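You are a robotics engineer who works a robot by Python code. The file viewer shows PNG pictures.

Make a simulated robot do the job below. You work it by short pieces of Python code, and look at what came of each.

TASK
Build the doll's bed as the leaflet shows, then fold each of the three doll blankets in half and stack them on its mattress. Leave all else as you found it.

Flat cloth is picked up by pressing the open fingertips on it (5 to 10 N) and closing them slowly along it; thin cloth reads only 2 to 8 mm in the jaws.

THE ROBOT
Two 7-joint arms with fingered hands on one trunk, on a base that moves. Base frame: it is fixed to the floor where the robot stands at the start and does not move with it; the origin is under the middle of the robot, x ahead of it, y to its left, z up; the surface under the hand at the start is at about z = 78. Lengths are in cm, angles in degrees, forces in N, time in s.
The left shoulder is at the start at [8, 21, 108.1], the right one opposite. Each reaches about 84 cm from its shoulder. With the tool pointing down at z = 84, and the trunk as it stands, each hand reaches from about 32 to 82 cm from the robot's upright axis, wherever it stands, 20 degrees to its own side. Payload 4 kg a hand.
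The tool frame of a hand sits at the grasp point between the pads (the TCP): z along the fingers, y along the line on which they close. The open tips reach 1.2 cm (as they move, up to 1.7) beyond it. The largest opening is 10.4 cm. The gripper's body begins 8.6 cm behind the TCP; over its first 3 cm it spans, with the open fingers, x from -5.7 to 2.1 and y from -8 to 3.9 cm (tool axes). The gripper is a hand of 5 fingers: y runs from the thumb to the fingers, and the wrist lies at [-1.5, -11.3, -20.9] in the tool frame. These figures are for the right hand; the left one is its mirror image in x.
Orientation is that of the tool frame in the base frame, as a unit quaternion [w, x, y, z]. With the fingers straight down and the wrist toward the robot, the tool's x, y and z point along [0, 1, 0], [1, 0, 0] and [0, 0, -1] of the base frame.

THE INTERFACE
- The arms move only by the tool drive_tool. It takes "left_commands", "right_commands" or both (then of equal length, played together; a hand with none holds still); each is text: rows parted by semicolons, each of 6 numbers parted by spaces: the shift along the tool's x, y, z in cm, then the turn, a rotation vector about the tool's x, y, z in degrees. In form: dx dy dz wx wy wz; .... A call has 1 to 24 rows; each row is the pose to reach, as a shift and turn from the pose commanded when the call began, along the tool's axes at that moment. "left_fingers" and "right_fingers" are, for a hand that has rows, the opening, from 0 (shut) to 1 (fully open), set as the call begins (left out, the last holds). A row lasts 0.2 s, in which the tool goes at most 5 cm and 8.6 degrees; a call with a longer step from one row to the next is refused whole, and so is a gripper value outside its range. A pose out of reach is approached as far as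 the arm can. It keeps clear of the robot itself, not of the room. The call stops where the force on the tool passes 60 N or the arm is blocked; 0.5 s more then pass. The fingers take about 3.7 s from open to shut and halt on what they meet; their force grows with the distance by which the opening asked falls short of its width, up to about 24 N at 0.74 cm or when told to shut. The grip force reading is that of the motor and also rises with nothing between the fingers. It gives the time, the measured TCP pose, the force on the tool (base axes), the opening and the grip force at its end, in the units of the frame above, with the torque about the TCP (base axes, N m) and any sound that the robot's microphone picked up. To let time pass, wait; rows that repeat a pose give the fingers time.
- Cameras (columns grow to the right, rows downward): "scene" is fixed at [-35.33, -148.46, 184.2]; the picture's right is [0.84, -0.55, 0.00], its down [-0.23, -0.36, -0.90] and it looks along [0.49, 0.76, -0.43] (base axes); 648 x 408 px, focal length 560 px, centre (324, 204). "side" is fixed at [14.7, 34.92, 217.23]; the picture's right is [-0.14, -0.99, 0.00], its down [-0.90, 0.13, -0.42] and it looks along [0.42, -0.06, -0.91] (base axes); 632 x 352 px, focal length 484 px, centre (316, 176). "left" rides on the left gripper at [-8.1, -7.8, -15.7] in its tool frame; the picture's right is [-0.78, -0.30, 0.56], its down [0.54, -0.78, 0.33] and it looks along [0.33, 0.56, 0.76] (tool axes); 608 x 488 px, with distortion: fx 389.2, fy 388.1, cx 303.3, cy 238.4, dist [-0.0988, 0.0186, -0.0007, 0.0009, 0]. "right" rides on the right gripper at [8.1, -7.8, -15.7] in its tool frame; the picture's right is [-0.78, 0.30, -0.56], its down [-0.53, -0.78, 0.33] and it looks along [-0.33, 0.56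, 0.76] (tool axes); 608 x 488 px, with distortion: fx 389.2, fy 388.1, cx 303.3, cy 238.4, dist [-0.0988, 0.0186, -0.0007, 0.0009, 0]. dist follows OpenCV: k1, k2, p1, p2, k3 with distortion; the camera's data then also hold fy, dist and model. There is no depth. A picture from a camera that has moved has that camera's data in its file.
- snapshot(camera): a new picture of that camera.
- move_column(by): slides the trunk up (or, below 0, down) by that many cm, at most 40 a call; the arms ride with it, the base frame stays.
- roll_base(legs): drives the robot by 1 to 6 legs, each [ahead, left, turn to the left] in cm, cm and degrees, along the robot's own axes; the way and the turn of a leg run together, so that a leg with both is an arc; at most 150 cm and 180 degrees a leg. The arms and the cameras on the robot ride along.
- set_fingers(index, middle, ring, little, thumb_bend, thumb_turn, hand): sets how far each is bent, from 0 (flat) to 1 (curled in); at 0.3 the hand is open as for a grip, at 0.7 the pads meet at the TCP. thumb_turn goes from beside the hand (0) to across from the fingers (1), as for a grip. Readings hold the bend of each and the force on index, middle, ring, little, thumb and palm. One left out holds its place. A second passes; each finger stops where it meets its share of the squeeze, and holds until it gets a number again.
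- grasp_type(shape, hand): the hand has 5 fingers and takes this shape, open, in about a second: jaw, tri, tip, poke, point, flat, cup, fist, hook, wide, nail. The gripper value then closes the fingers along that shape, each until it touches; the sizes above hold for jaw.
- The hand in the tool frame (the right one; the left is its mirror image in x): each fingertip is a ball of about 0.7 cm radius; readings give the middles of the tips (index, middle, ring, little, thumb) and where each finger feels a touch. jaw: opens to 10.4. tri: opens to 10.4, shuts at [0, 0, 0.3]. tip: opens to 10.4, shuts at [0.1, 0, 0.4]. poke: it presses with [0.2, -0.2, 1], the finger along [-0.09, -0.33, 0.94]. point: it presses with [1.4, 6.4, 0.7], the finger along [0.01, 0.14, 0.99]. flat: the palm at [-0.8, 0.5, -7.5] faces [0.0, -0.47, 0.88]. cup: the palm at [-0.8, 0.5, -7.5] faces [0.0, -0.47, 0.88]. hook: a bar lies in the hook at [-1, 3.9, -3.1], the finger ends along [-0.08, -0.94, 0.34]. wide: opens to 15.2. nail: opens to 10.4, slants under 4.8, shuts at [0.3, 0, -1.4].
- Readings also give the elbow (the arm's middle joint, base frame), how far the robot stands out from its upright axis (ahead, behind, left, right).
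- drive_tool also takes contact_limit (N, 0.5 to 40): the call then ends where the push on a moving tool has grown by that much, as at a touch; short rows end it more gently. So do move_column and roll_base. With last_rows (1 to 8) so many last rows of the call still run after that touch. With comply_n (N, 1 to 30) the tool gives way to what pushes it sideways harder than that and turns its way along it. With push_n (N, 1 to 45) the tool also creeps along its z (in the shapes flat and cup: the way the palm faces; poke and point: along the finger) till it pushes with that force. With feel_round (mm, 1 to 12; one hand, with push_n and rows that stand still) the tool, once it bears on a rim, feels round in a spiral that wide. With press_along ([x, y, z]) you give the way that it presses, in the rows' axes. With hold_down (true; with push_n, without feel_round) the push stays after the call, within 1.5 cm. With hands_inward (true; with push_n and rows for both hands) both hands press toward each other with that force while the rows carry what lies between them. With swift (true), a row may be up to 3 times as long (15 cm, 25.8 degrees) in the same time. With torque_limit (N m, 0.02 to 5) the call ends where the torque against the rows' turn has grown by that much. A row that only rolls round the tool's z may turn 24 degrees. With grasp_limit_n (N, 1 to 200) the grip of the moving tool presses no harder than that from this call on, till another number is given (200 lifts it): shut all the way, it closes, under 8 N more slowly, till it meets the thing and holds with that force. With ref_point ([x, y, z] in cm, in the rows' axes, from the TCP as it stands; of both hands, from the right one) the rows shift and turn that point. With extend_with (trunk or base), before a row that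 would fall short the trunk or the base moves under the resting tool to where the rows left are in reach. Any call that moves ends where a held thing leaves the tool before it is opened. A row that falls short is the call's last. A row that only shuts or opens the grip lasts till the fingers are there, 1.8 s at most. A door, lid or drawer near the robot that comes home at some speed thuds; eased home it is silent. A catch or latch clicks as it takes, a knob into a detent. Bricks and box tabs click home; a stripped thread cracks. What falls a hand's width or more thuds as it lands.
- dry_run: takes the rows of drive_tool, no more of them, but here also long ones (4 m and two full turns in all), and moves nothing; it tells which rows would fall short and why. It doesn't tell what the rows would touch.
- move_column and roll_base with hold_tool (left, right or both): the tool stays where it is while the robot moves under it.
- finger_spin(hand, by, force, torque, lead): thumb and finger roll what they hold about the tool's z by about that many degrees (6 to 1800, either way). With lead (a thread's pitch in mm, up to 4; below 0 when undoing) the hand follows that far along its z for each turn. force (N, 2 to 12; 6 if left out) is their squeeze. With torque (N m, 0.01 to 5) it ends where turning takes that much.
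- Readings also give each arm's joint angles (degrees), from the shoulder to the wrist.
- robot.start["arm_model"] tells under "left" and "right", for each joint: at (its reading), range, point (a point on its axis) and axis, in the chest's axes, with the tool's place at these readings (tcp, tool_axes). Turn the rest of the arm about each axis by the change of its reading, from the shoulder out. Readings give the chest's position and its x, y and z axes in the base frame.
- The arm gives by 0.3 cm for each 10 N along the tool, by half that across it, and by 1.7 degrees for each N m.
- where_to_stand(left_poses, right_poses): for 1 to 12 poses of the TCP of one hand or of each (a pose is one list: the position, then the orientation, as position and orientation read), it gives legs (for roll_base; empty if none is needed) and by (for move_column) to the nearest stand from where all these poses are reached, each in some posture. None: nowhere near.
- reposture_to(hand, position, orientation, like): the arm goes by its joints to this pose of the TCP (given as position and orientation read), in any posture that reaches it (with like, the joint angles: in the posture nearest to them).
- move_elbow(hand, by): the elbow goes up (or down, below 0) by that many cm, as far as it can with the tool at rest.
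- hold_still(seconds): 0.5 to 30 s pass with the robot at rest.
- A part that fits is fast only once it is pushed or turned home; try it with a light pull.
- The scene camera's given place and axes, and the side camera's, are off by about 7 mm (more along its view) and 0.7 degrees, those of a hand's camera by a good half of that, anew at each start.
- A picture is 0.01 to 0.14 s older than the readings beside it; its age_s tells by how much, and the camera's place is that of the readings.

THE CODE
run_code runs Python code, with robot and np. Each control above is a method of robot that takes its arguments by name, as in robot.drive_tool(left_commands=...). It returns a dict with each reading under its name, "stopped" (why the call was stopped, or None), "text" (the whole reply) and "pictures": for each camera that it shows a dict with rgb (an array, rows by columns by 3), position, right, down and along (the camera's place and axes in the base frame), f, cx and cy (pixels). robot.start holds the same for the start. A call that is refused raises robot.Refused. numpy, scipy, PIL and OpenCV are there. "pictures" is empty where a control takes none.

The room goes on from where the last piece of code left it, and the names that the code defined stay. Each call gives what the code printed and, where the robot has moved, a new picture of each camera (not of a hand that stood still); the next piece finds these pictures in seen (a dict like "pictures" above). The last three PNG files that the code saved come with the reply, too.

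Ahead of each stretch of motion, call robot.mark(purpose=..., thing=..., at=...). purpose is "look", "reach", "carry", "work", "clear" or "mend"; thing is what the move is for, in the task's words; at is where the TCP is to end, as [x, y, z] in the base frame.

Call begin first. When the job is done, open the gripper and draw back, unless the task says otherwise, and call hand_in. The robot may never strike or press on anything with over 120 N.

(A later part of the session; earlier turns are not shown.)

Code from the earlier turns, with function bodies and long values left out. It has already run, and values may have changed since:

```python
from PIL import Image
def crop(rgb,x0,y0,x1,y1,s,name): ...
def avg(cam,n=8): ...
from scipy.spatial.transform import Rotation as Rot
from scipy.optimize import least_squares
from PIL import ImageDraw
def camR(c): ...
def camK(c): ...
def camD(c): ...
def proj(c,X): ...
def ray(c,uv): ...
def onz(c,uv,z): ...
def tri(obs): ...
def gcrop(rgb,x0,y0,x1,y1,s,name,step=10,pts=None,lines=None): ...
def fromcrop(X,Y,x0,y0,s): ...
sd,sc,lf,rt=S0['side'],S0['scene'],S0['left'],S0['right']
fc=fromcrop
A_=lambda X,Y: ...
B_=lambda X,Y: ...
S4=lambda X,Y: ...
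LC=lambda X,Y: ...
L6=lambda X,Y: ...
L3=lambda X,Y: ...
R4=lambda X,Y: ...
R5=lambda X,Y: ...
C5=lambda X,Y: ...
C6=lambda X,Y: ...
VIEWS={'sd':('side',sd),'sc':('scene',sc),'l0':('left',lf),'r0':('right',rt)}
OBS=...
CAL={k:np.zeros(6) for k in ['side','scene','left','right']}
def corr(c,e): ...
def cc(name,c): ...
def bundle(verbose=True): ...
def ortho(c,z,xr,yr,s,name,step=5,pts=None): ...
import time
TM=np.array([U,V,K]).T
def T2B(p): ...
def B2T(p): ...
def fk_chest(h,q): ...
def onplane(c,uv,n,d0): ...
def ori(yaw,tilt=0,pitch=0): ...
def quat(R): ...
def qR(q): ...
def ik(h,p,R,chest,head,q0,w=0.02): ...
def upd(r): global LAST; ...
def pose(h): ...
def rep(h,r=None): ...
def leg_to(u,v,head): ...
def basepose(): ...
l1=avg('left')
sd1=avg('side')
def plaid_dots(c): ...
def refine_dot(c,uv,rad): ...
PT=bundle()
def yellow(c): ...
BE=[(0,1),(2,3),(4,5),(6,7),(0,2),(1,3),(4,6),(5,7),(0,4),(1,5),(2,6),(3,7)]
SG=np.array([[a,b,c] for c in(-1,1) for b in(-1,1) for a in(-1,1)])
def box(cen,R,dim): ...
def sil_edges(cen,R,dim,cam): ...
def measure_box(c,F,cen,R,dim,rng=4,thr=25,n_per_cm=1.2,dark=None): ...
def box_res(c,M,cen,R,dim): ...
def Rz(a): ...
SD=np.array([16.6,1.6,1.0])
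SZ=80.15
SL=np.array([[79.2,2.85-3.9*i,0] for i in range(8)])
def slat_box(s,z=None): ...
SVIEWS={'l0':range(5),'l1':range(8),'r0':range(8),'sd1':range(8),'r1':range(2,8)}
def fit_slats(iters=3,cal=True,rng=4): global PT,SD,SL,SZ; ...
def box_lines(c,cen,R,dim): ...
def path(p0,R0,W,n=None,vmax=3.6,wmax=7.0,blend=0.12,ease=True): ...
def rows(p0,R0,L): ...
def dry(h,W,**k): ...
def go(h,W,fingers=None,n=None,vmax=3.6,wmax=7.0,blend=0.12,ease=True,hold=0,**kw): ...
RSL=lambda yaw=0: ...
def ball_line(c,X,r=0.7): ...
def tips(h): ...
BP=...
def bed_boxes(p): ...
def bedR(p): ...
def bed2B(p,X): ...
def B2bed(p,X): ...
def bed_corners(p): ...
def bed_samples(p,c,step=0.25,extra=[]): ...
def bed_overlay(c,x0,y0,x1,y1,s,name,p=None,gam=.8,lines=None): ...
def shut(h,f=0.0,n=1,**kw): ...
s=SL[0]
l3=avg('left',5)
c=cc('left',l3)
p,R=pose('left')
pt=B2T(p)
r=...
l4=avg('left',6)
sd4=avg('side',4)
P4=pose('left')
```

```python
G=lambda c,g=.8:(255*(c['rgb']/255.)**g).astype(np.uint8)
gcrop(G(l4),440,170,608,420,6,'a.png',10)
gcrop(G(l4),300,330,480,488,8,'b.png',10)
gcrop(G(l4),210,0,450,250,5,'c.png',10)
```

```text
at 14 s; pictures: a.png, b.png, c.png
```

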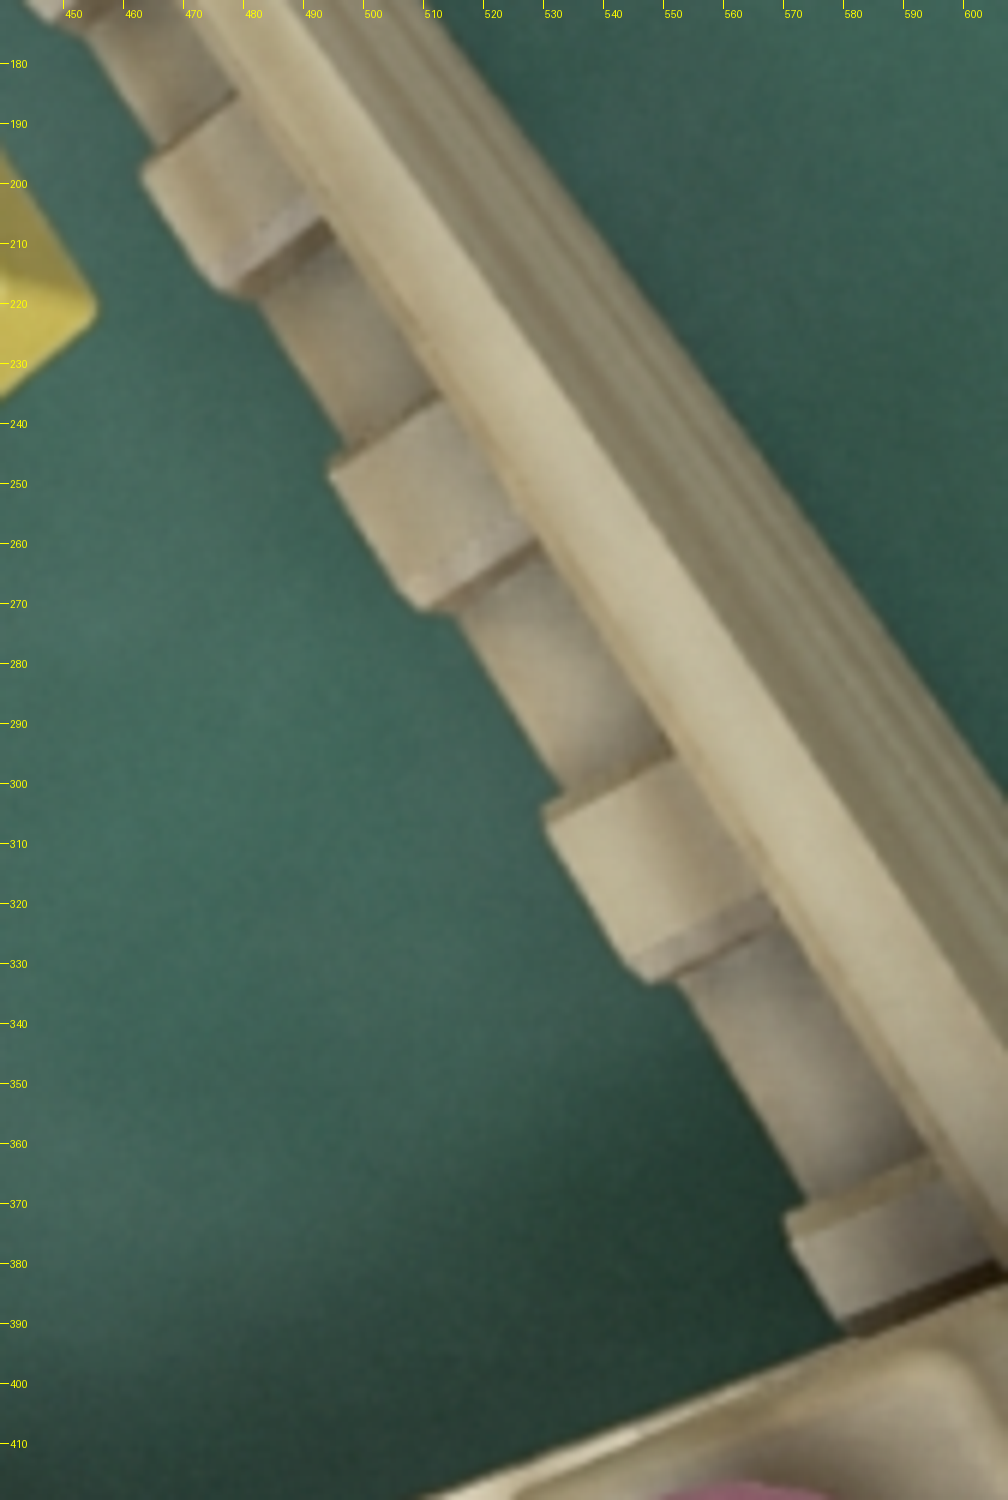

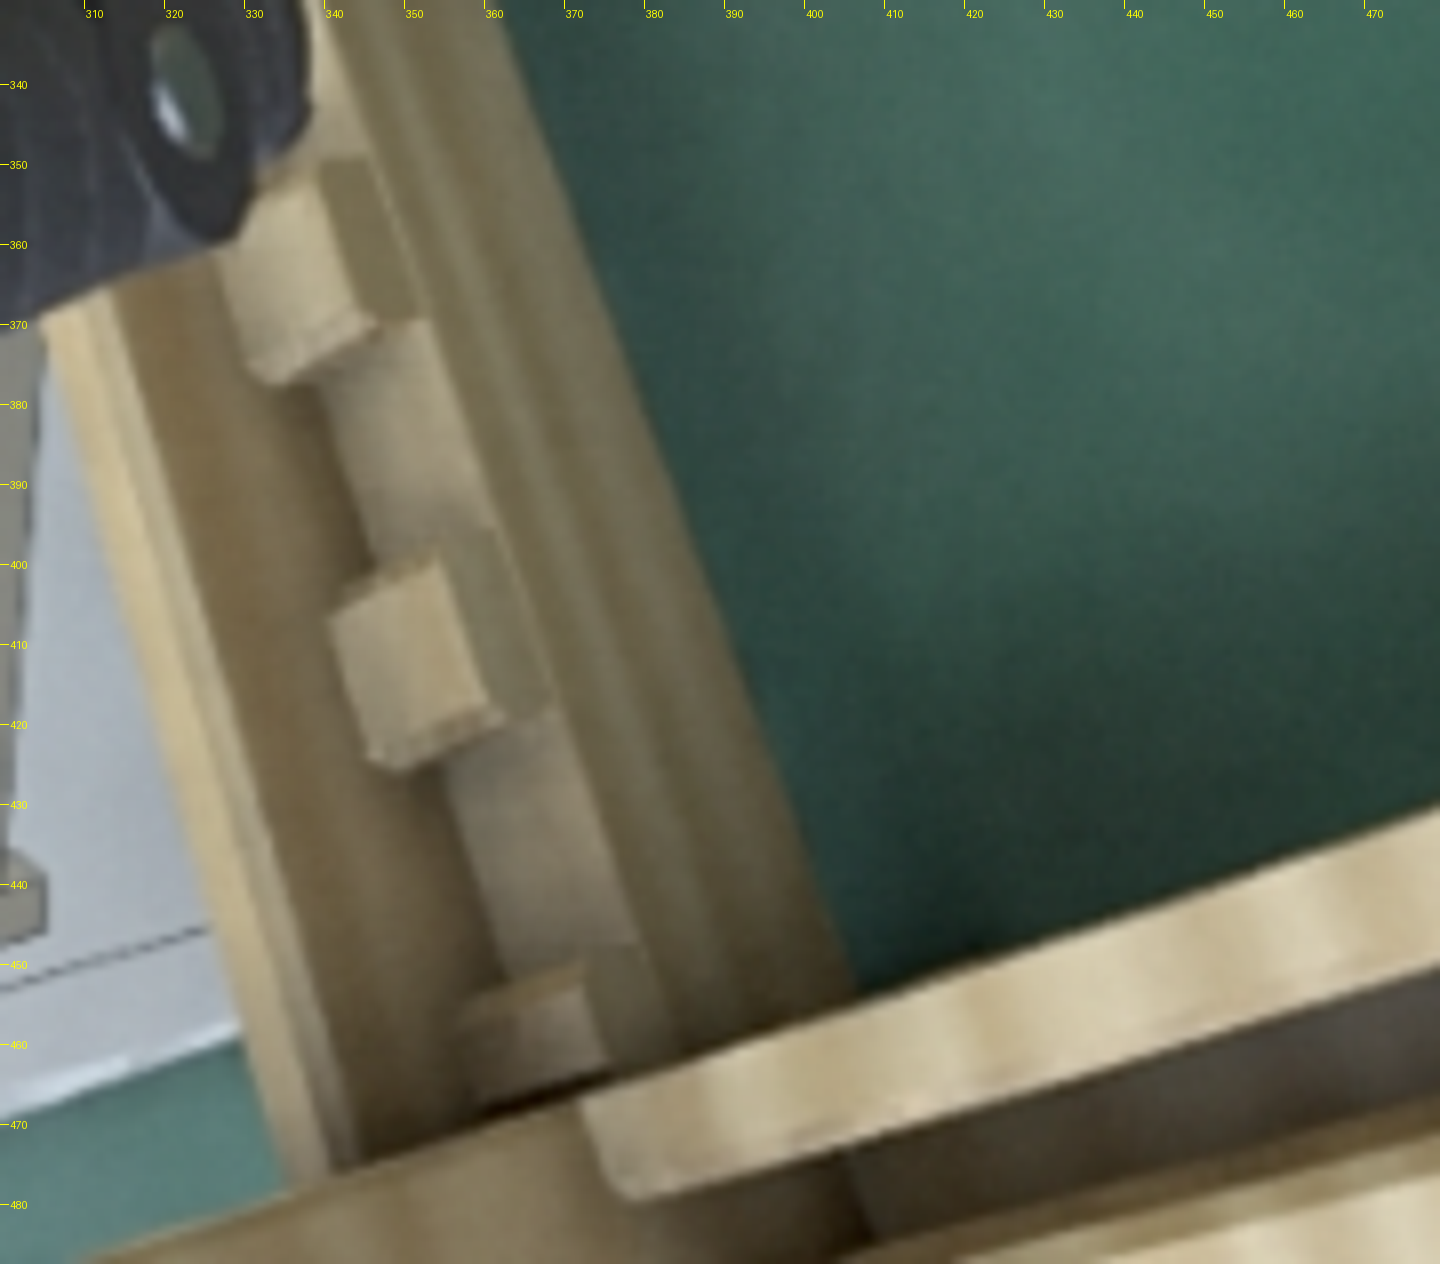

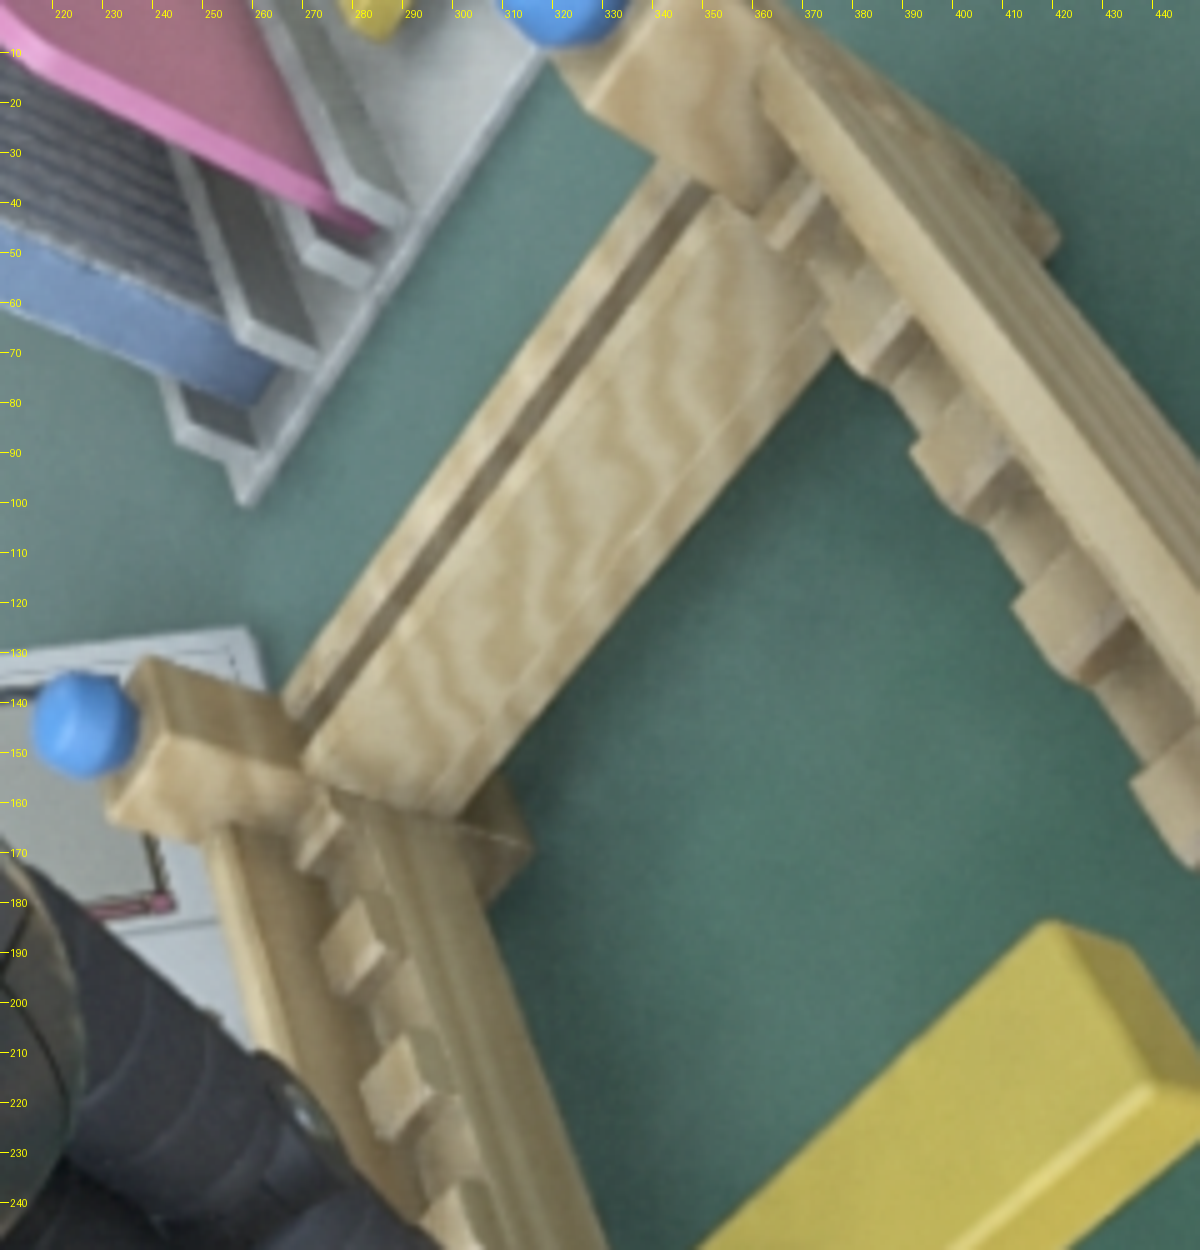

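```python
BP.update(ch=0.2,zkb=88.5,zkp=91.9,zlb=80.4)
def tooth(su,k,side,lev,outer=False):
    def f(p):
        w=(p['pitch']-p['nw'])/2; v=k*p['pitch']+side*(w-(p['ch'] if lev=='top' else 0))
        return [su*(p['ri'] if outer else p['li']),v,{'top':p['zt'],'ch':p['zt']-p['ch'],'base':p['zl']}[lev]]
    return f
a_=lambda X,Y:fc(X,Y,440,170,6); b_=lambda X,Y:fc(X,Y,300,330,8); c_=lambda X,Y:fc(X,Y,210,0,5)
l1b=lambda X,Y:fc(X,Y,110,290,6); l0c=lambda X,Y:fc(X,Y,200,110,10); sda=lambda X,Y:fc(X,Y,135,130,9)
post=lambda su,sv,iu,iv,z:(lambda p:[su*(p['a']+iu*p['P']/2),sv*(p['b']+iv*p['P']/2),p[z]])
PICK=[('l4',a_(545,820),tooth(-1,3,-1,'top')),('l4',a_(622,960),tooth(-1,3,1,'top')),('l4',a_(650,983),tooth(-1,3,1,'ch')),('l4',a_(678,980),tooth(-1,3,1,'base')),
('l4',a_(328,474),tooth(-1,2,-1,'top')),('l4',a_(397,588),tooth(-1,2,1,'top')),('l4',a_(420,611),tooth(-1,2,1,'ch')),('l4',a_(455,613),tooth(-1,2,1,'base')),
('l4',a_(140,177),tooth(-1,1,-1,'top')),('l4',a_(202,273),tooth(-1,1,1,'top')),('l4',a_(222,293),tooth(-1,1,1,'ch')),('l4',a_(255,300),tooth(-1,1,1,'base')),
('l4',a_(783,1215),tooth(-1,4,-1,'ch')),('l4',a_(790,1243),tooth(-1,4,-1,'top')),
('l4',b_(440,565),tooth(1,3,-1,'top')),('l4',b_(487,705),tooth(1,3,1,'top')),('l4',b_(508,720),tooth(1,3,1,'ch')),('l4',b_(553,707),tooth(1,3,1,'base')),('l4',b_(495,528),tooth(1,3,-1,'base')),
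('l4',b_(328,615),tooth(1,3,-1,'top',1)),('l4',b_(368,755),tooth(1,3,1,'top',1)),
('l4',b_(315,180),tooth(1,2,-1,'top')),('l4',b_(358,308),tooth(1,2,1,'top')),('l4',b_(428,318),tooth(1,2,1,'base')),('l4',b_(368,158),tooth(1,2,-1,'base')),('l4',b_(248,365),tooth(1,2,1,'top',1)),
('l4',b_(637,942),tooth(1,4,-1,'base')),('l4',b_(583,985),tooth(1,4,-1,'top')),
('l4',b_(577,1097),lambda p:[p['a']-p['P']/2,p['b']-p['ci'],p['zc']]),
('l4',c_(1013,607),tooth(-1,-1,-1,'top')),('l4',c_(1093,688),tooth(-1,-1,1,'base')),('l4',c_(1130,783),tooth(-1,0,-1,'top')),('l4',c_(910,452),tooth(-1,-2,-1,'top')),('l4',c_(985,527),tooth(-1,-2,1,'base')),('l4',c_(823,320),tooth(-1,-3,-1,'top')),('l4',c_(890,388),tooth(-1,-3,1,'base')),
('l4',c_(360,900),tooth(1,-3,-1,'top')),('l4',c_(378,942),tooth(1,-3,1,'top')),('l4',c_(320,950),tooth(1,-3,-1,'top',1)),('l4',c_(407,1036),tooth(1,-2,-1,'top')),('l4',c_(360,1088),tooth(1,-2,-1,'top',1)),
('l4',c_(166,735),post(1,-1,-1,-1,'zb')),('l4',c_(148,654),post(1,-1,-1,1,'zb')),('l4',c_(103,816),post(1,-1,1,-1,'zb')),('l4',c_(537,848),post(1,-1,-1,-1,'z0')),('l4',c_(585,103),post(-1,-1,-1,-1,'zb')),('l4',c_(1064,237),post(-1,-1,1,-1,'z0')),
('l4',c_(86,725),lambda p:[p['a'],-p['b'],p['zkb']]),
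('l0',l0c(224,135),lambda p:[p['a'],-p['b'],p['zkb']]),('l0',l0c(617,680),lambda p:[-p['a'],-p['b'],p['zkb']]),
('l0',l0c(1140,975),post(-1,-1,1,1,'z0')),('l0',l0c(1030,1093),post(-1,-1,1,-1,'z0')),('l0',l0c(383,367),lambda p:[p['a']-p['P']/2,-p['b']+p['ci'],p['zc']]),
('l1',l1b(1297,155),post(-1,-1,1,1,'z0')),('l1',l1b(1258,267),post(-1,-1,1,-1,'z0')),('l1',l1b(812,945),lambda p:[0,0,0]),
('sd1',sda(1052,114),lambda p:[p['a'],-p['b'],p['zkb']]),('sd1',sda(1205,526),lambda p:[-p['a'],-p['b'],p['zkb']]),('sd1',sda(104,379),lambda p:[p['a'],p['b'],p['zkp']]),('sd1',sda(222,827),lambda p:[-p['a'],p['b'],p['zkp']]),
]
PICK=[x for x in PICK if x[1]!=l1b(812,945)]
def blob(c,uv,rad,F):
    u,v=uv; x0,y0=int(round(u)),int(round(v)); p=F[y0-rad:y0+rad+1,x0-rad:x0+rad+1]; yy,xx=np.mgrid[y0-rad:y0+rad+1,x0-rad:x0+rad+1]
    m=np.clip((p-np.percentile(p,25))/(np.percentile(p,90)-np.percentile(p,25))*2-.5,0,1); return ((m*xx).sum()/m.sum(),(m*yy).sum()/m.sum())
# teeth centres of the far row in the side view and l1 (line of sight differs)
for k,(X,Y) in zip([3,2,1,0,-1,-2,-3],[(328,437),(432,402),(530,368),(632,335),(730,302),(828,268),(925,238)]):
    PICK.append(('sd1',sda(X,Y),(lambda k:lambda p:[(p['li']+p['ri'])/2,k*p['pitch'],p['zt']])(k)))
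for k,(X,Y) in zip([3,2,1,0],[(213,962),(265,828),(318,688),(371,553)]):
    PICK.append(('l1',l1b(X,Y),(lambda k:lambda p:[(p['li']+p['ri'])/2,k*p['pitch'],p['zt']])(k)))
LINES=[('l4',b_(1430,808),lambda p:([0,p['b']-p['ci'],p['zc']],[1,0,0])),('l4',b_(1000,950),lambda p:([0,p['b']-p['ci'],p['zc']],[1,0,0])),
('l4',b_(1430,968),lambda p:([0,p['b']-p['cs'],p['zc']],[1,0,0]))]
FREE=['cu','cv','yaw','a','b','P','zb','z0','ri','li','zl','zt','pitch','nw','ch','zc','ci','zkb','zkp']
VOFF={}
def cv_(v,E=None,O=None):
    n,c0=VIEWS[v]; return corr(corr(c0,(E or CAL)[n]),(O or VOFF).get(v,np.zeros(6)))
SM={}
def remeasure():
    for v,ids in SVIEWS.items():
        c=cv_(v); F=yellow(VIEWS[v][1])
        for i in ids: SM[v,i]=measure_box(c,F,*slat_box(SL[i]),SD,rng=(2 if v[:2]=='sd' else 4),n_per_cm=.6)
def fit_all():
    global SD,SZ,SL
    names=['side','left','right']; pts=[p for p in OBS if p[0]=='d'][::2]; vo=[v for v in VIEWS if v[0] in 'lr']
    sizes=[18,6*len(vo),4,24,3*len(pts),len(FREE)]; ix=np.cumsum([0]+sizes); b0=np.array([BP[k] for k in FREE])
    def un(x):
        s=[x[ix[i]:ix[i+1]] for i in range(6)]
        return {n:s[0][6*k:6*k+6] for k,n in enumerate(names)},{v:s[1][6*k:6*k+6] for k,v in enumerate(vo)},s[2],s[3].reshape(8,3),s[4].reshape(-1,3),{**BP,**dict(zip(FREE,s[5]))}
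    def res(x,show=False):
        E,O,dz,S,X,p=un(x); r=[]
        for n in names:
            s=(0.5,0.45) if n=='side' else (0.28,0.25); r+=[E[n][:3]/s[0],E[n][3:]/s[1]]
        for v in vo: r+=[O[v][:3]/0.04,O[v][3:]/0.06]
        for v,(n,c0) in VIEWS.items():
            if n not in E: continue
            c=cv_(v,E,O); idx=[k for k,q in enumerate(pts) if v in OBS[q]]
            if idx: r.append(((proj(c,X[idx])-np.array([OBS[pts[k]][v] for k in idx]))/0.3).ravel())
            for i in SVIEWS.get(v,[]): r.append(box_res(c,SM[v,i],*slat_box(S[i],dz[3]),dz[:3])/1.0)
            pk=[q for q in PICK if q[0]==v]
            if pk:
                e=proj(c,bed2B(p,[q[2](p) for q in pk]))-np.array([q[1] for q in pk]); r.append(e.ravel()/(0.7 if v[0]=='l' else .4))
                if show: print(v,np.linalg.norm(e,axis=1).round(1))
            for vv,uv,f in LINES:
                if vv!=v: continue
                x0,d=f(p); x0=bed2B(p,x0); d=bedR(p)@np.array(d,float); rr=ray(c,uv)[0]; nn=np.cross(rr,d); r.append([(x0-c['position'])@nn/np.linalg.norm(nn)/0.04])
        r.append((X[:,2]-78.2)/0.8); r.append((x[ix[5]:]-b0)/0.7); return np.concatenate(r)
    x0=np.r_[np.concatenate([CAL[n] for n in names]),np.concatenate([VOFF.get(v,np.zeros(6)) for v in vo]),SD,SZ,SL.ravel(),np.ravel([PT[p] for p in pts]),b0]
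    s=least_squares(res,x0,loss='soft_l1',f_scale=1.5,max_nfev=15); E,O,dz,S,X,p=un(s.x); res(s.x,True)
    CAL.update(E);VOFF.update(O);SD=dz[:3];SZ=dz[3];SL=S;BP.update(p)
    for k,q in enumerate(pts): PT[q]=X[k]
    print(CAL,O,SD,SZ,X[:,2].mean());print(SL.T);print({k:round(float(BP[k]),2) for k in FREE})
t0=time.time(); remeasure(); fit_all(); print(time.time()-t0)
```

```text
l0 [0.4 0.4 0.3 0.3 0.8]
l1 [0.7 0.7 0.7 0.1 0.4 0.3]
sd1 [0.2 0.2 0.1 0.1 0.1 0.3 0.2 0.  0.2 0.4 0.6]
l4 [1.1 0.5 0.5 0.6 0.2 0.4 0.4 0.8 0.3 0.2 0.3 0.4 0.4 0.5 0.5 0.6 0.1 0.6 0.1 0.5 0.2 0.1 0.5 0.5 0.2 0.5 0.2 0.5 0.5 0.4 0.7 0.6 0.3 0.4 0.4 0.2 0.9 0.4 0.2
 0.5 0.4 0.3 0.9 1.5 0.6 0.4 0.1 0.3]
{'side': array([ 0.15, -0.15,  0.06, -0.19,  0.09,  0.08]), 'scene': array([ 0.06, -0.38,  0.2 , -0.01,  0.68, -0.11]), 'left': array([-0.03,  0.22, -0.29, -0.16, -0.01, -0.14]), 'right': array([-0.2 , -0.06,  0.12, -0.35, -0.11,  0.13])} {'l0': array([-0.01,  0.01, -0.  ,  0.  ,  0.  , -0.01]), 'r0': array([ 0.  , -0.01,  0.01, -0.01,  0.01,  0.02]), 'l1': array([ 0.02, -0.01, -0.02,  0.  ,  0.02, -0.03]), 'r1': array([-0.01,  0.01, -0.01, -0.  , -0.01, -0.01]), 'l2': array([-0.01,  0.01,  0.01, -0.02, -0.  ,  0.01]), 'l4': array([ 0.  , -0.01,  0.01,  0.01, -0.02,  0.02])} [16.42  1.74  1.1 ] 79.96108582331797 78.14269297219076
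[[ 79.17  79.16  79.14  79.14  79.22  79.11  79.11  79.12]
 [  2.95  -0.96  -4.87  -8.78 -12.64 -16.6  -20.52 -24.43]
 [ -0.32  -0.3   -0.34  -0.3   -1.99  -0.28  -0.34  -0.44]]
{'cu': 87.53, 'cv': 38.58, 'yaw': -0.26, 'a': 8.11, 'b': 15.73, 'P': 2.43, 'zb': 87.45, 'z0': 78.02, 'ri': 8.43, 'li': 6.82, 'zl': 82.98, 'zt': 83.78, 'pitch': 3.54, 'nw': 1.95, 'ch': 0.19, 'zc': 84.11, 'ci': 1.4, 'zkb': 88.37, 'zkp': 91.29}
7.2440736293792725
at 14 s; pictures: none, as the robot has not moved
```

```python
BP.update(ro=9.2,zr=85.6)
def inhand(h,views,T0,dim,prior,F=yellow,iters=3,rng=(9,4,3),dark=None,show=True):
    """views: [(cam, toolpose, weight px)], T0=(pos,R) of the box in the tool frame; prior sigmas for (x,y,z,rx,ry,rz) in the box's axes"""
    x=np.zeros(6)
    def place(x,tp): 
        p,R=tp; return p+R@(T0[0]+T0[1]@x[:3]),R@T0[1]@Rot.from_rotvec(np.radians(x[3:])).as_matrix()
    for it in range(iters):
        M=[measure_box(c,F(c),*place(x,tp),dim,rng=(rng[it] if c.get('dist') is not None else min(rng[it],3)),n_per_cm=2) for c,tp,w in views]
        f=lambda x:np.concatenate([box_res(c,m,*place(x,tp),dim)/w for (c,tp,w),m in zip(views,M)]+[x/prior])
        x=least_squares(f,x,loss='soft_l1').x
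    if show: print('dx',x,[(len(m),box_res(c,m,*place(x,tp),dim).std().round(2) if m else None) for (c,tp,w),m in zip(views,M)])
    return T0[0]+T0[1]@x[:3],T0[1]@Rot.from_rotvec(np.radians(x[3:])).as_matrix()
def rel(tp,cen,R): return tp[1].T@(cen-tp[0]),tp[1].T@R
def world(tp,T): return tp[0]+tp[1]@T[0],tp[1]@T[1]
def show_box(cen,R): print('centre',B2T(cen),'rot(u,v,z)',np.degrees(Rot.from_matrix(TM.T@R).as_rotvec()))
def tool_of(c):
    # tool pose from a hand camera's told pose
    Rc=camR(c); R=Rc@RCAM.T; return c['position']-R@PCAM,R
p,R=P4; RCAM=R.T@camR(l4); PCAM=R.T@(l4['position']-p)
P3=tool_of(l3); print(B2T(P3[0]))
T0=rel(P3,*slat_box(SL[0]+[0,.1,-3]))
T3=inhand('left',[(cc('left',l3),P3,1.0)],T0,SD,np.array([.3,.3,.05,4,.5,5])); show_box(*world(P3,T3))
T4=inhand('left',[(cv_('l4'),P4,1.0),(cc('side',sd4),P4,1.0)],T3,SD,np.array([.05,.05,.05,3,2,2])); show_box(*world(P4,T4))
cen,Rb=world(P4,T4); print('tips in slat frame',(tips('left')[[0,4]]-cen)@Rb)
gcrop(l4['rgb'],260,160,480,370,5,'a.png',20,lines=box_lines(cv_('l4'),cen,Rb,SD))
gcrop(sd4['rgb'],150,150,230,230,10,'b.png',20,lines=box_lines(cc('side',sd4),cen,Rb,SD))
sc4=avg('scene',4)
gcrop(sc4['rgb'],230,140,300,200,12,'c.png',20,lines=box_lines(cc('scene',sc4),cen,Rb,SD))
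```

```text
[79.01  2.83 80.5 ]
dx [-0.11  0.11 -0.01 -0.31 -0.    0.93] [(43, np.float64(0.17))]
centre [79.07  3.16 79.95] rot(u,v,z) [-0.31  0.   -2.4 ]
dx [-0.03 -0.01 -0.   -1.76  0.34  0.84] [(39, np.float64(0.15)), (34, np.float64(0.13))]
centre [87.29 45.33 91.33] rot(u,v,z) [-2.32  0.73  1.09]
tips in slat frame [[ 0.02 -1.56  0.05]
 [-0.06  1.35  0.2 ]]
at 14 s; pictures: a.png, b.png, c.png
```

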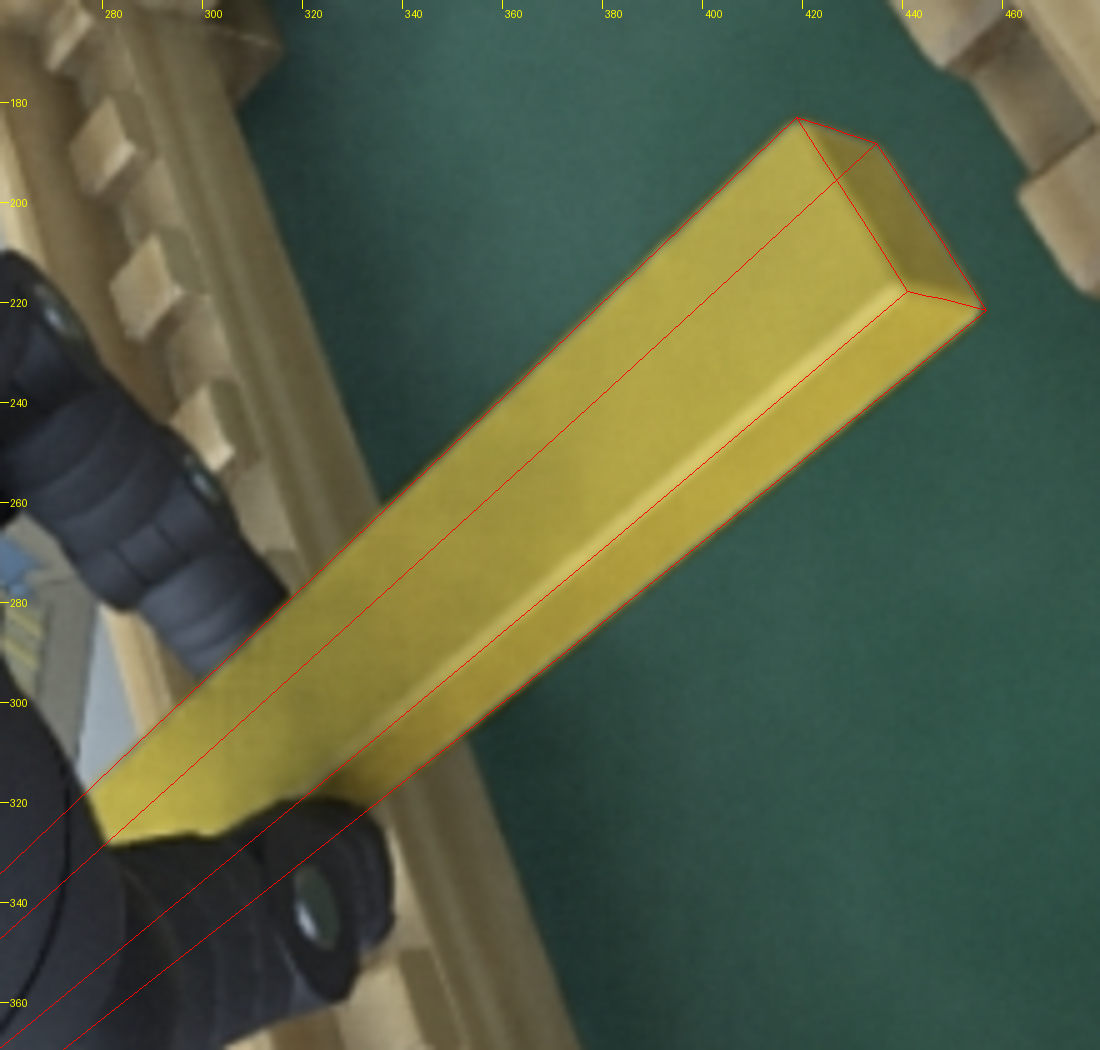

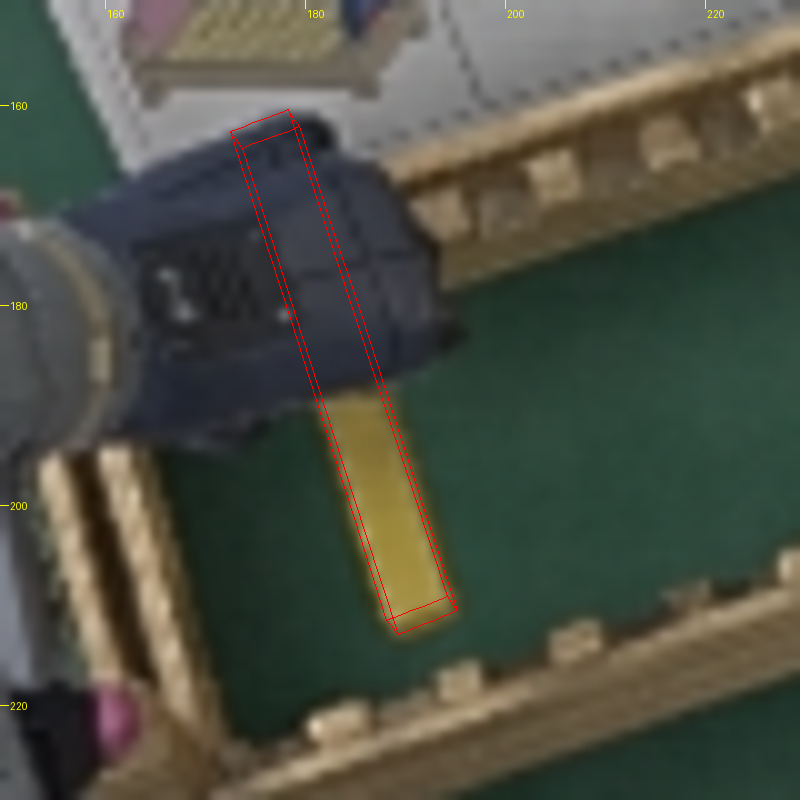

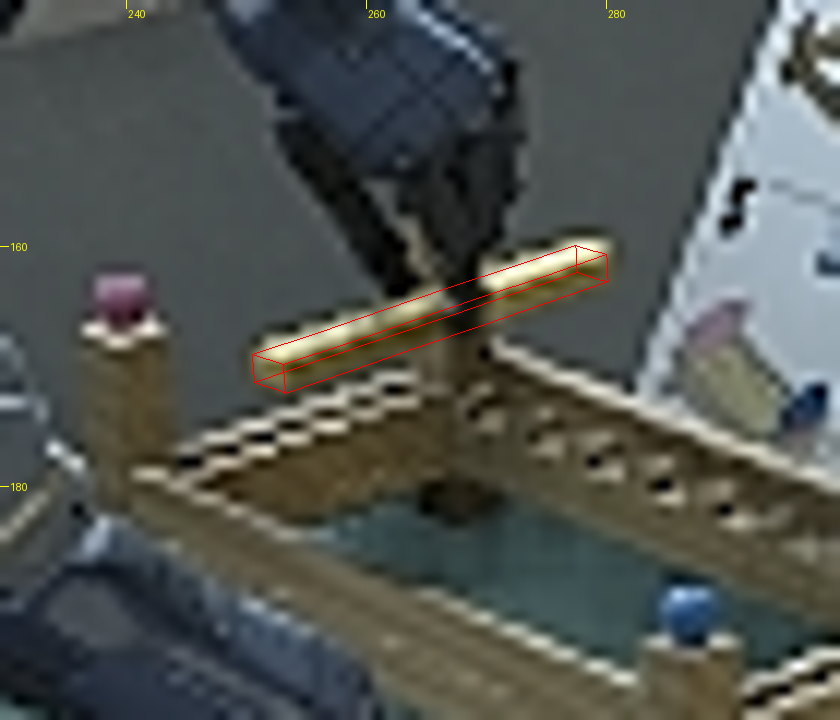

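```python
def tool_for(T,cen,Rb):
    R=Rb@T[1].T; return cen-R@T[0],R
def notch(k,z,roll=0,du=0,dv=0):
    return bed2B(BP,[du,(3.5-k)*BP['pitch']+dv,z]),bedR(BP)@Rot.from_rotvec([np.radians(roll),0,0]).as_matrix()
def in_bed(cen,R):
    print('in bed',B2bed(BP,cen),'rot',np.degrees(Rot.from_matrix(bedR(BP).T@R).as_rotvec()))
TS=T4
r=go('left',[tool_for(TS,*notch(0,88.5,7,dv=-.6)),tool_for(TS,*notch(0,86.4,9))],n=7,vmax=2)
l5=avg('left',5); P5=pose('left'); VIEWS['l5']=('left',l5)
T5=inhand('left',[(cv_('l5'),P5,1.0)],TS,SD,np.array([.03,.03,.03,2,1,1])); cen,Rb=world(P5,T5); in_bed(cen,Rb)
bed_overlay(cv_('l5'),240,80,608,488,3.2,'a.png',lines=box_lines(cv_('l5'),cen,Rb,SD))
```

```text
left T [87.58 50.65 86.88] y [0.014, -0.98, -0.197] z [0.347, 0.19, -0.918] F [-1.1 -0.4 -1.6] open 1.33 grip 8.4 ff [7.7, 0.1, 0.0, 0.1, 7.5, 0.1] q [81.0, 81.3, -60.5, 38.7, 88.1, -84.1, -99.7] stopped None t 15.5
    ["left joints allow a turn about the tool's z of: [30.0, -240.0]"]
dx [-0.   -0.02  0.01 -0.22 -0.24  2.89] [(36, np.float64(0.18))]
in bed [ 0.   12.47 86.41] rot [ 9.06 -0.26  2.75]
at 16 s; pictures: scene, left, side, a.png
```

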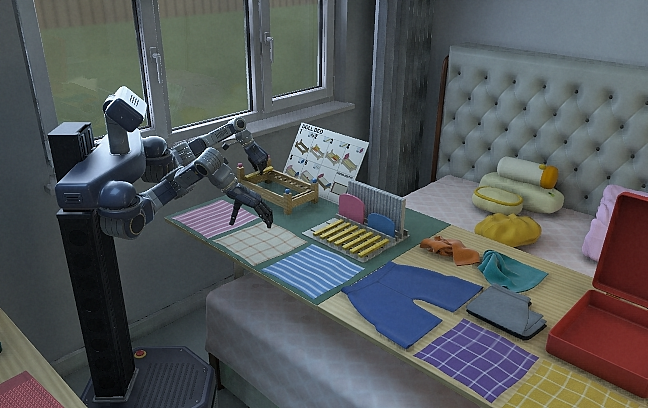

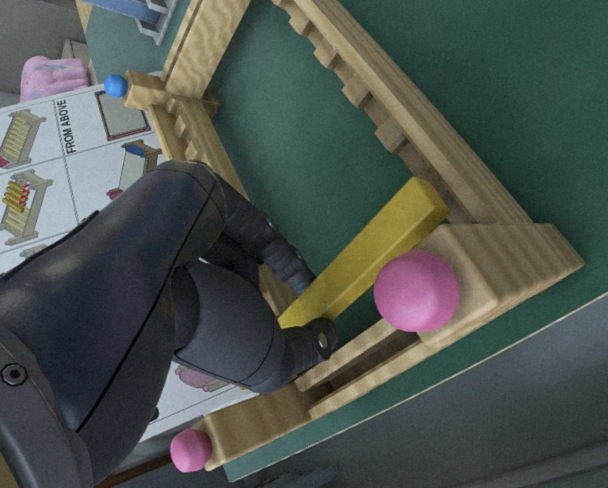

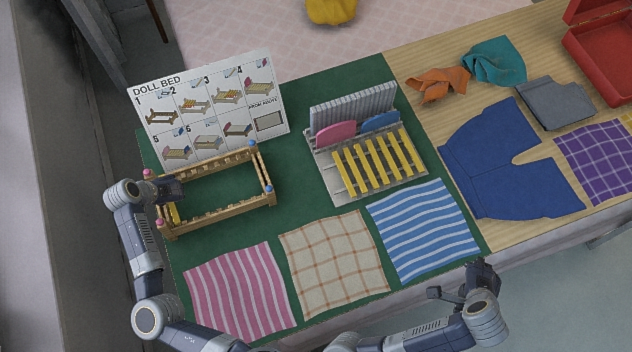

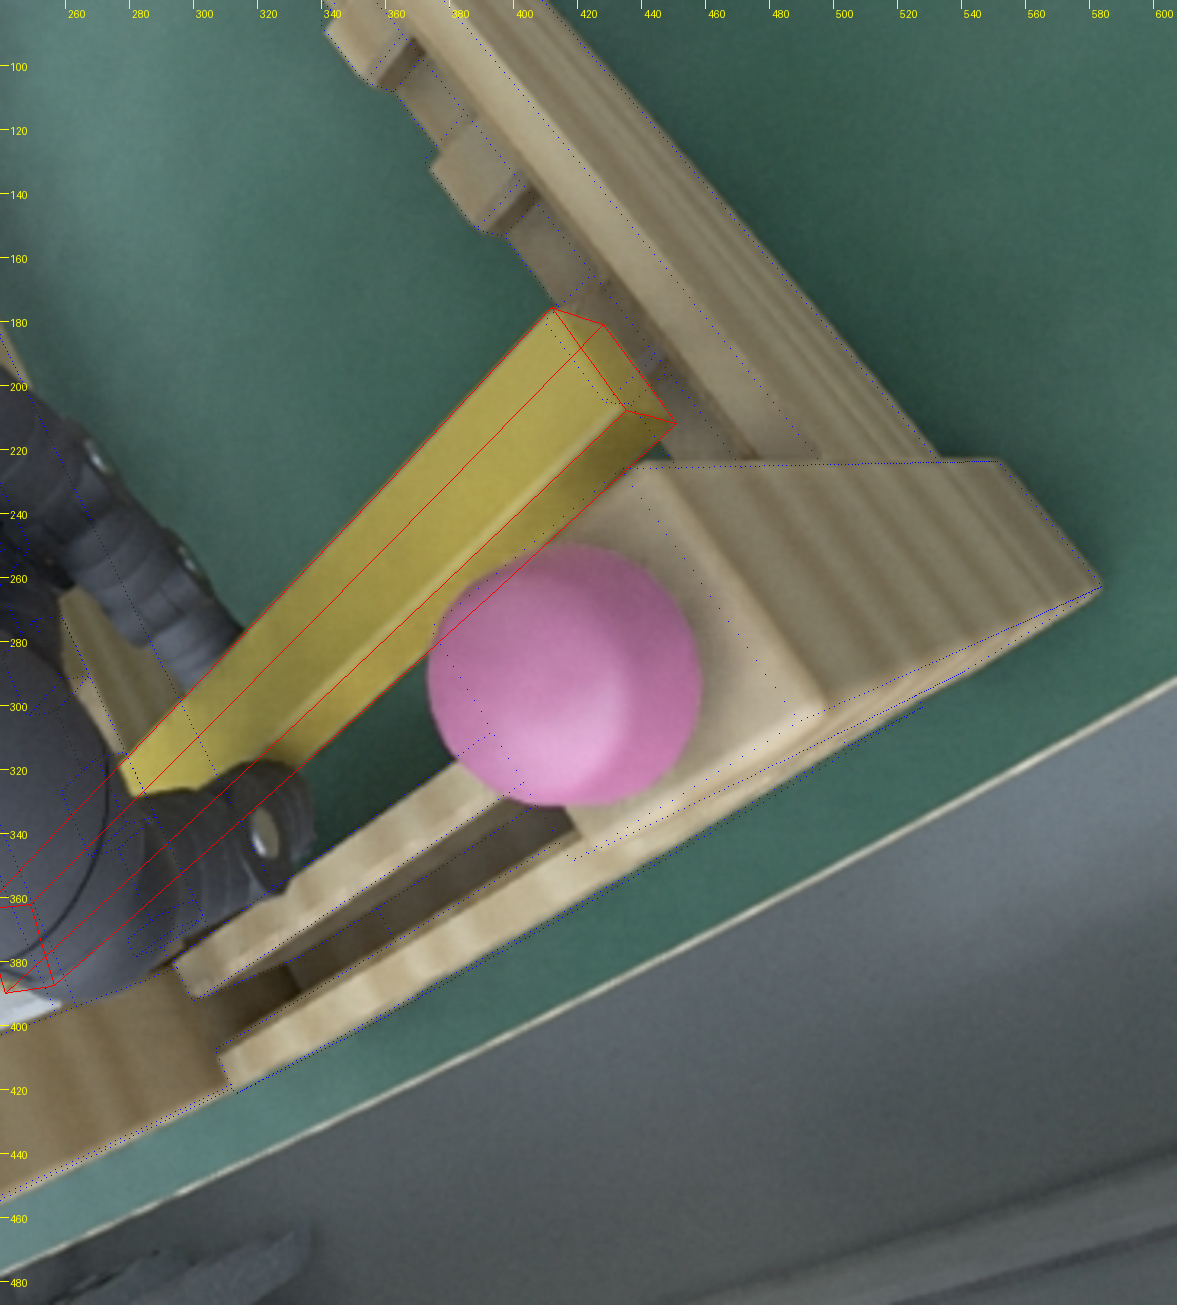

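```python
BP.update(zp=90.4,ro=9.3,zr=85.4)
TS=T5
r=go('left',[tool_for(TS,*notch(0,85.7,9,dv=-.03)),tool_for(TS,*notch(0,84.1,9,dv=-.03))],n=7,vmax=1,wmax=3,contact_limit=5)
l6=avg('left',5); P6=pose('left'); VIEWS['l6']=('left',l6)
T6=inhand('left',[(cv_('l6'),P6,1.0)],TS,SD,np.array([.03,.03,.03,2,1,1])); cen,Rb=world(P6,T6); in_bed(cen,Rb)
print(r['left_fingertips'],r['left_bend'],[ (k,v) for k,v in r.items() if 'touch' in k])
bed_overlay(cv_('l6'),240,80,608,488,3.2,'a.png',lines=box_lines(cv_('l6'),cen,Rb,SD))
sd6=avg('side',4);gcrop(sd6['rgb'],140,160,220,245,11,'b.png',20)
```

```text
left T [87.56 50.51 84.69] y [-0.034, -0.981, -0.192] z [0.344, 0.169, -0.924] F [ 0.8 -0.3 -1. ] open 1.33 grip 8.4 ff [7.6, 0.0, 0.0, 0.1, 7.5, 0.1] q [79.6, 79.7, -60.3, 35.4, 88.1, -84.2, -104.5] stopped None t 17.1
    ["left joints allow a turn about the tool's z of: [30.0, -240.0]"]
dx [-0.   -0.01  0.01 -0.04 -0.09 -0.13] [(16, np.float64(0.21))]
in bed [-0.   12.32 84.22] rot [ 8.74  0.17 -0.14]
[[-0.11, 1.27, 0.41], [0.8, -0.22, -5.94], [2.54, -0.45, -6.59], [3.74, -0.48, -6.93], [-0.13, -1.48, 0.2]] [0.65, 1.0, 1.0, 1.0, 0.63, 1.0] [('left_touch', [[-0.07, 0.8, 0.44], None, None, None, [0.0, -1.01, 0.3]])]
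at 17 s; pictures: scene, left, side, a.png, b.png
```

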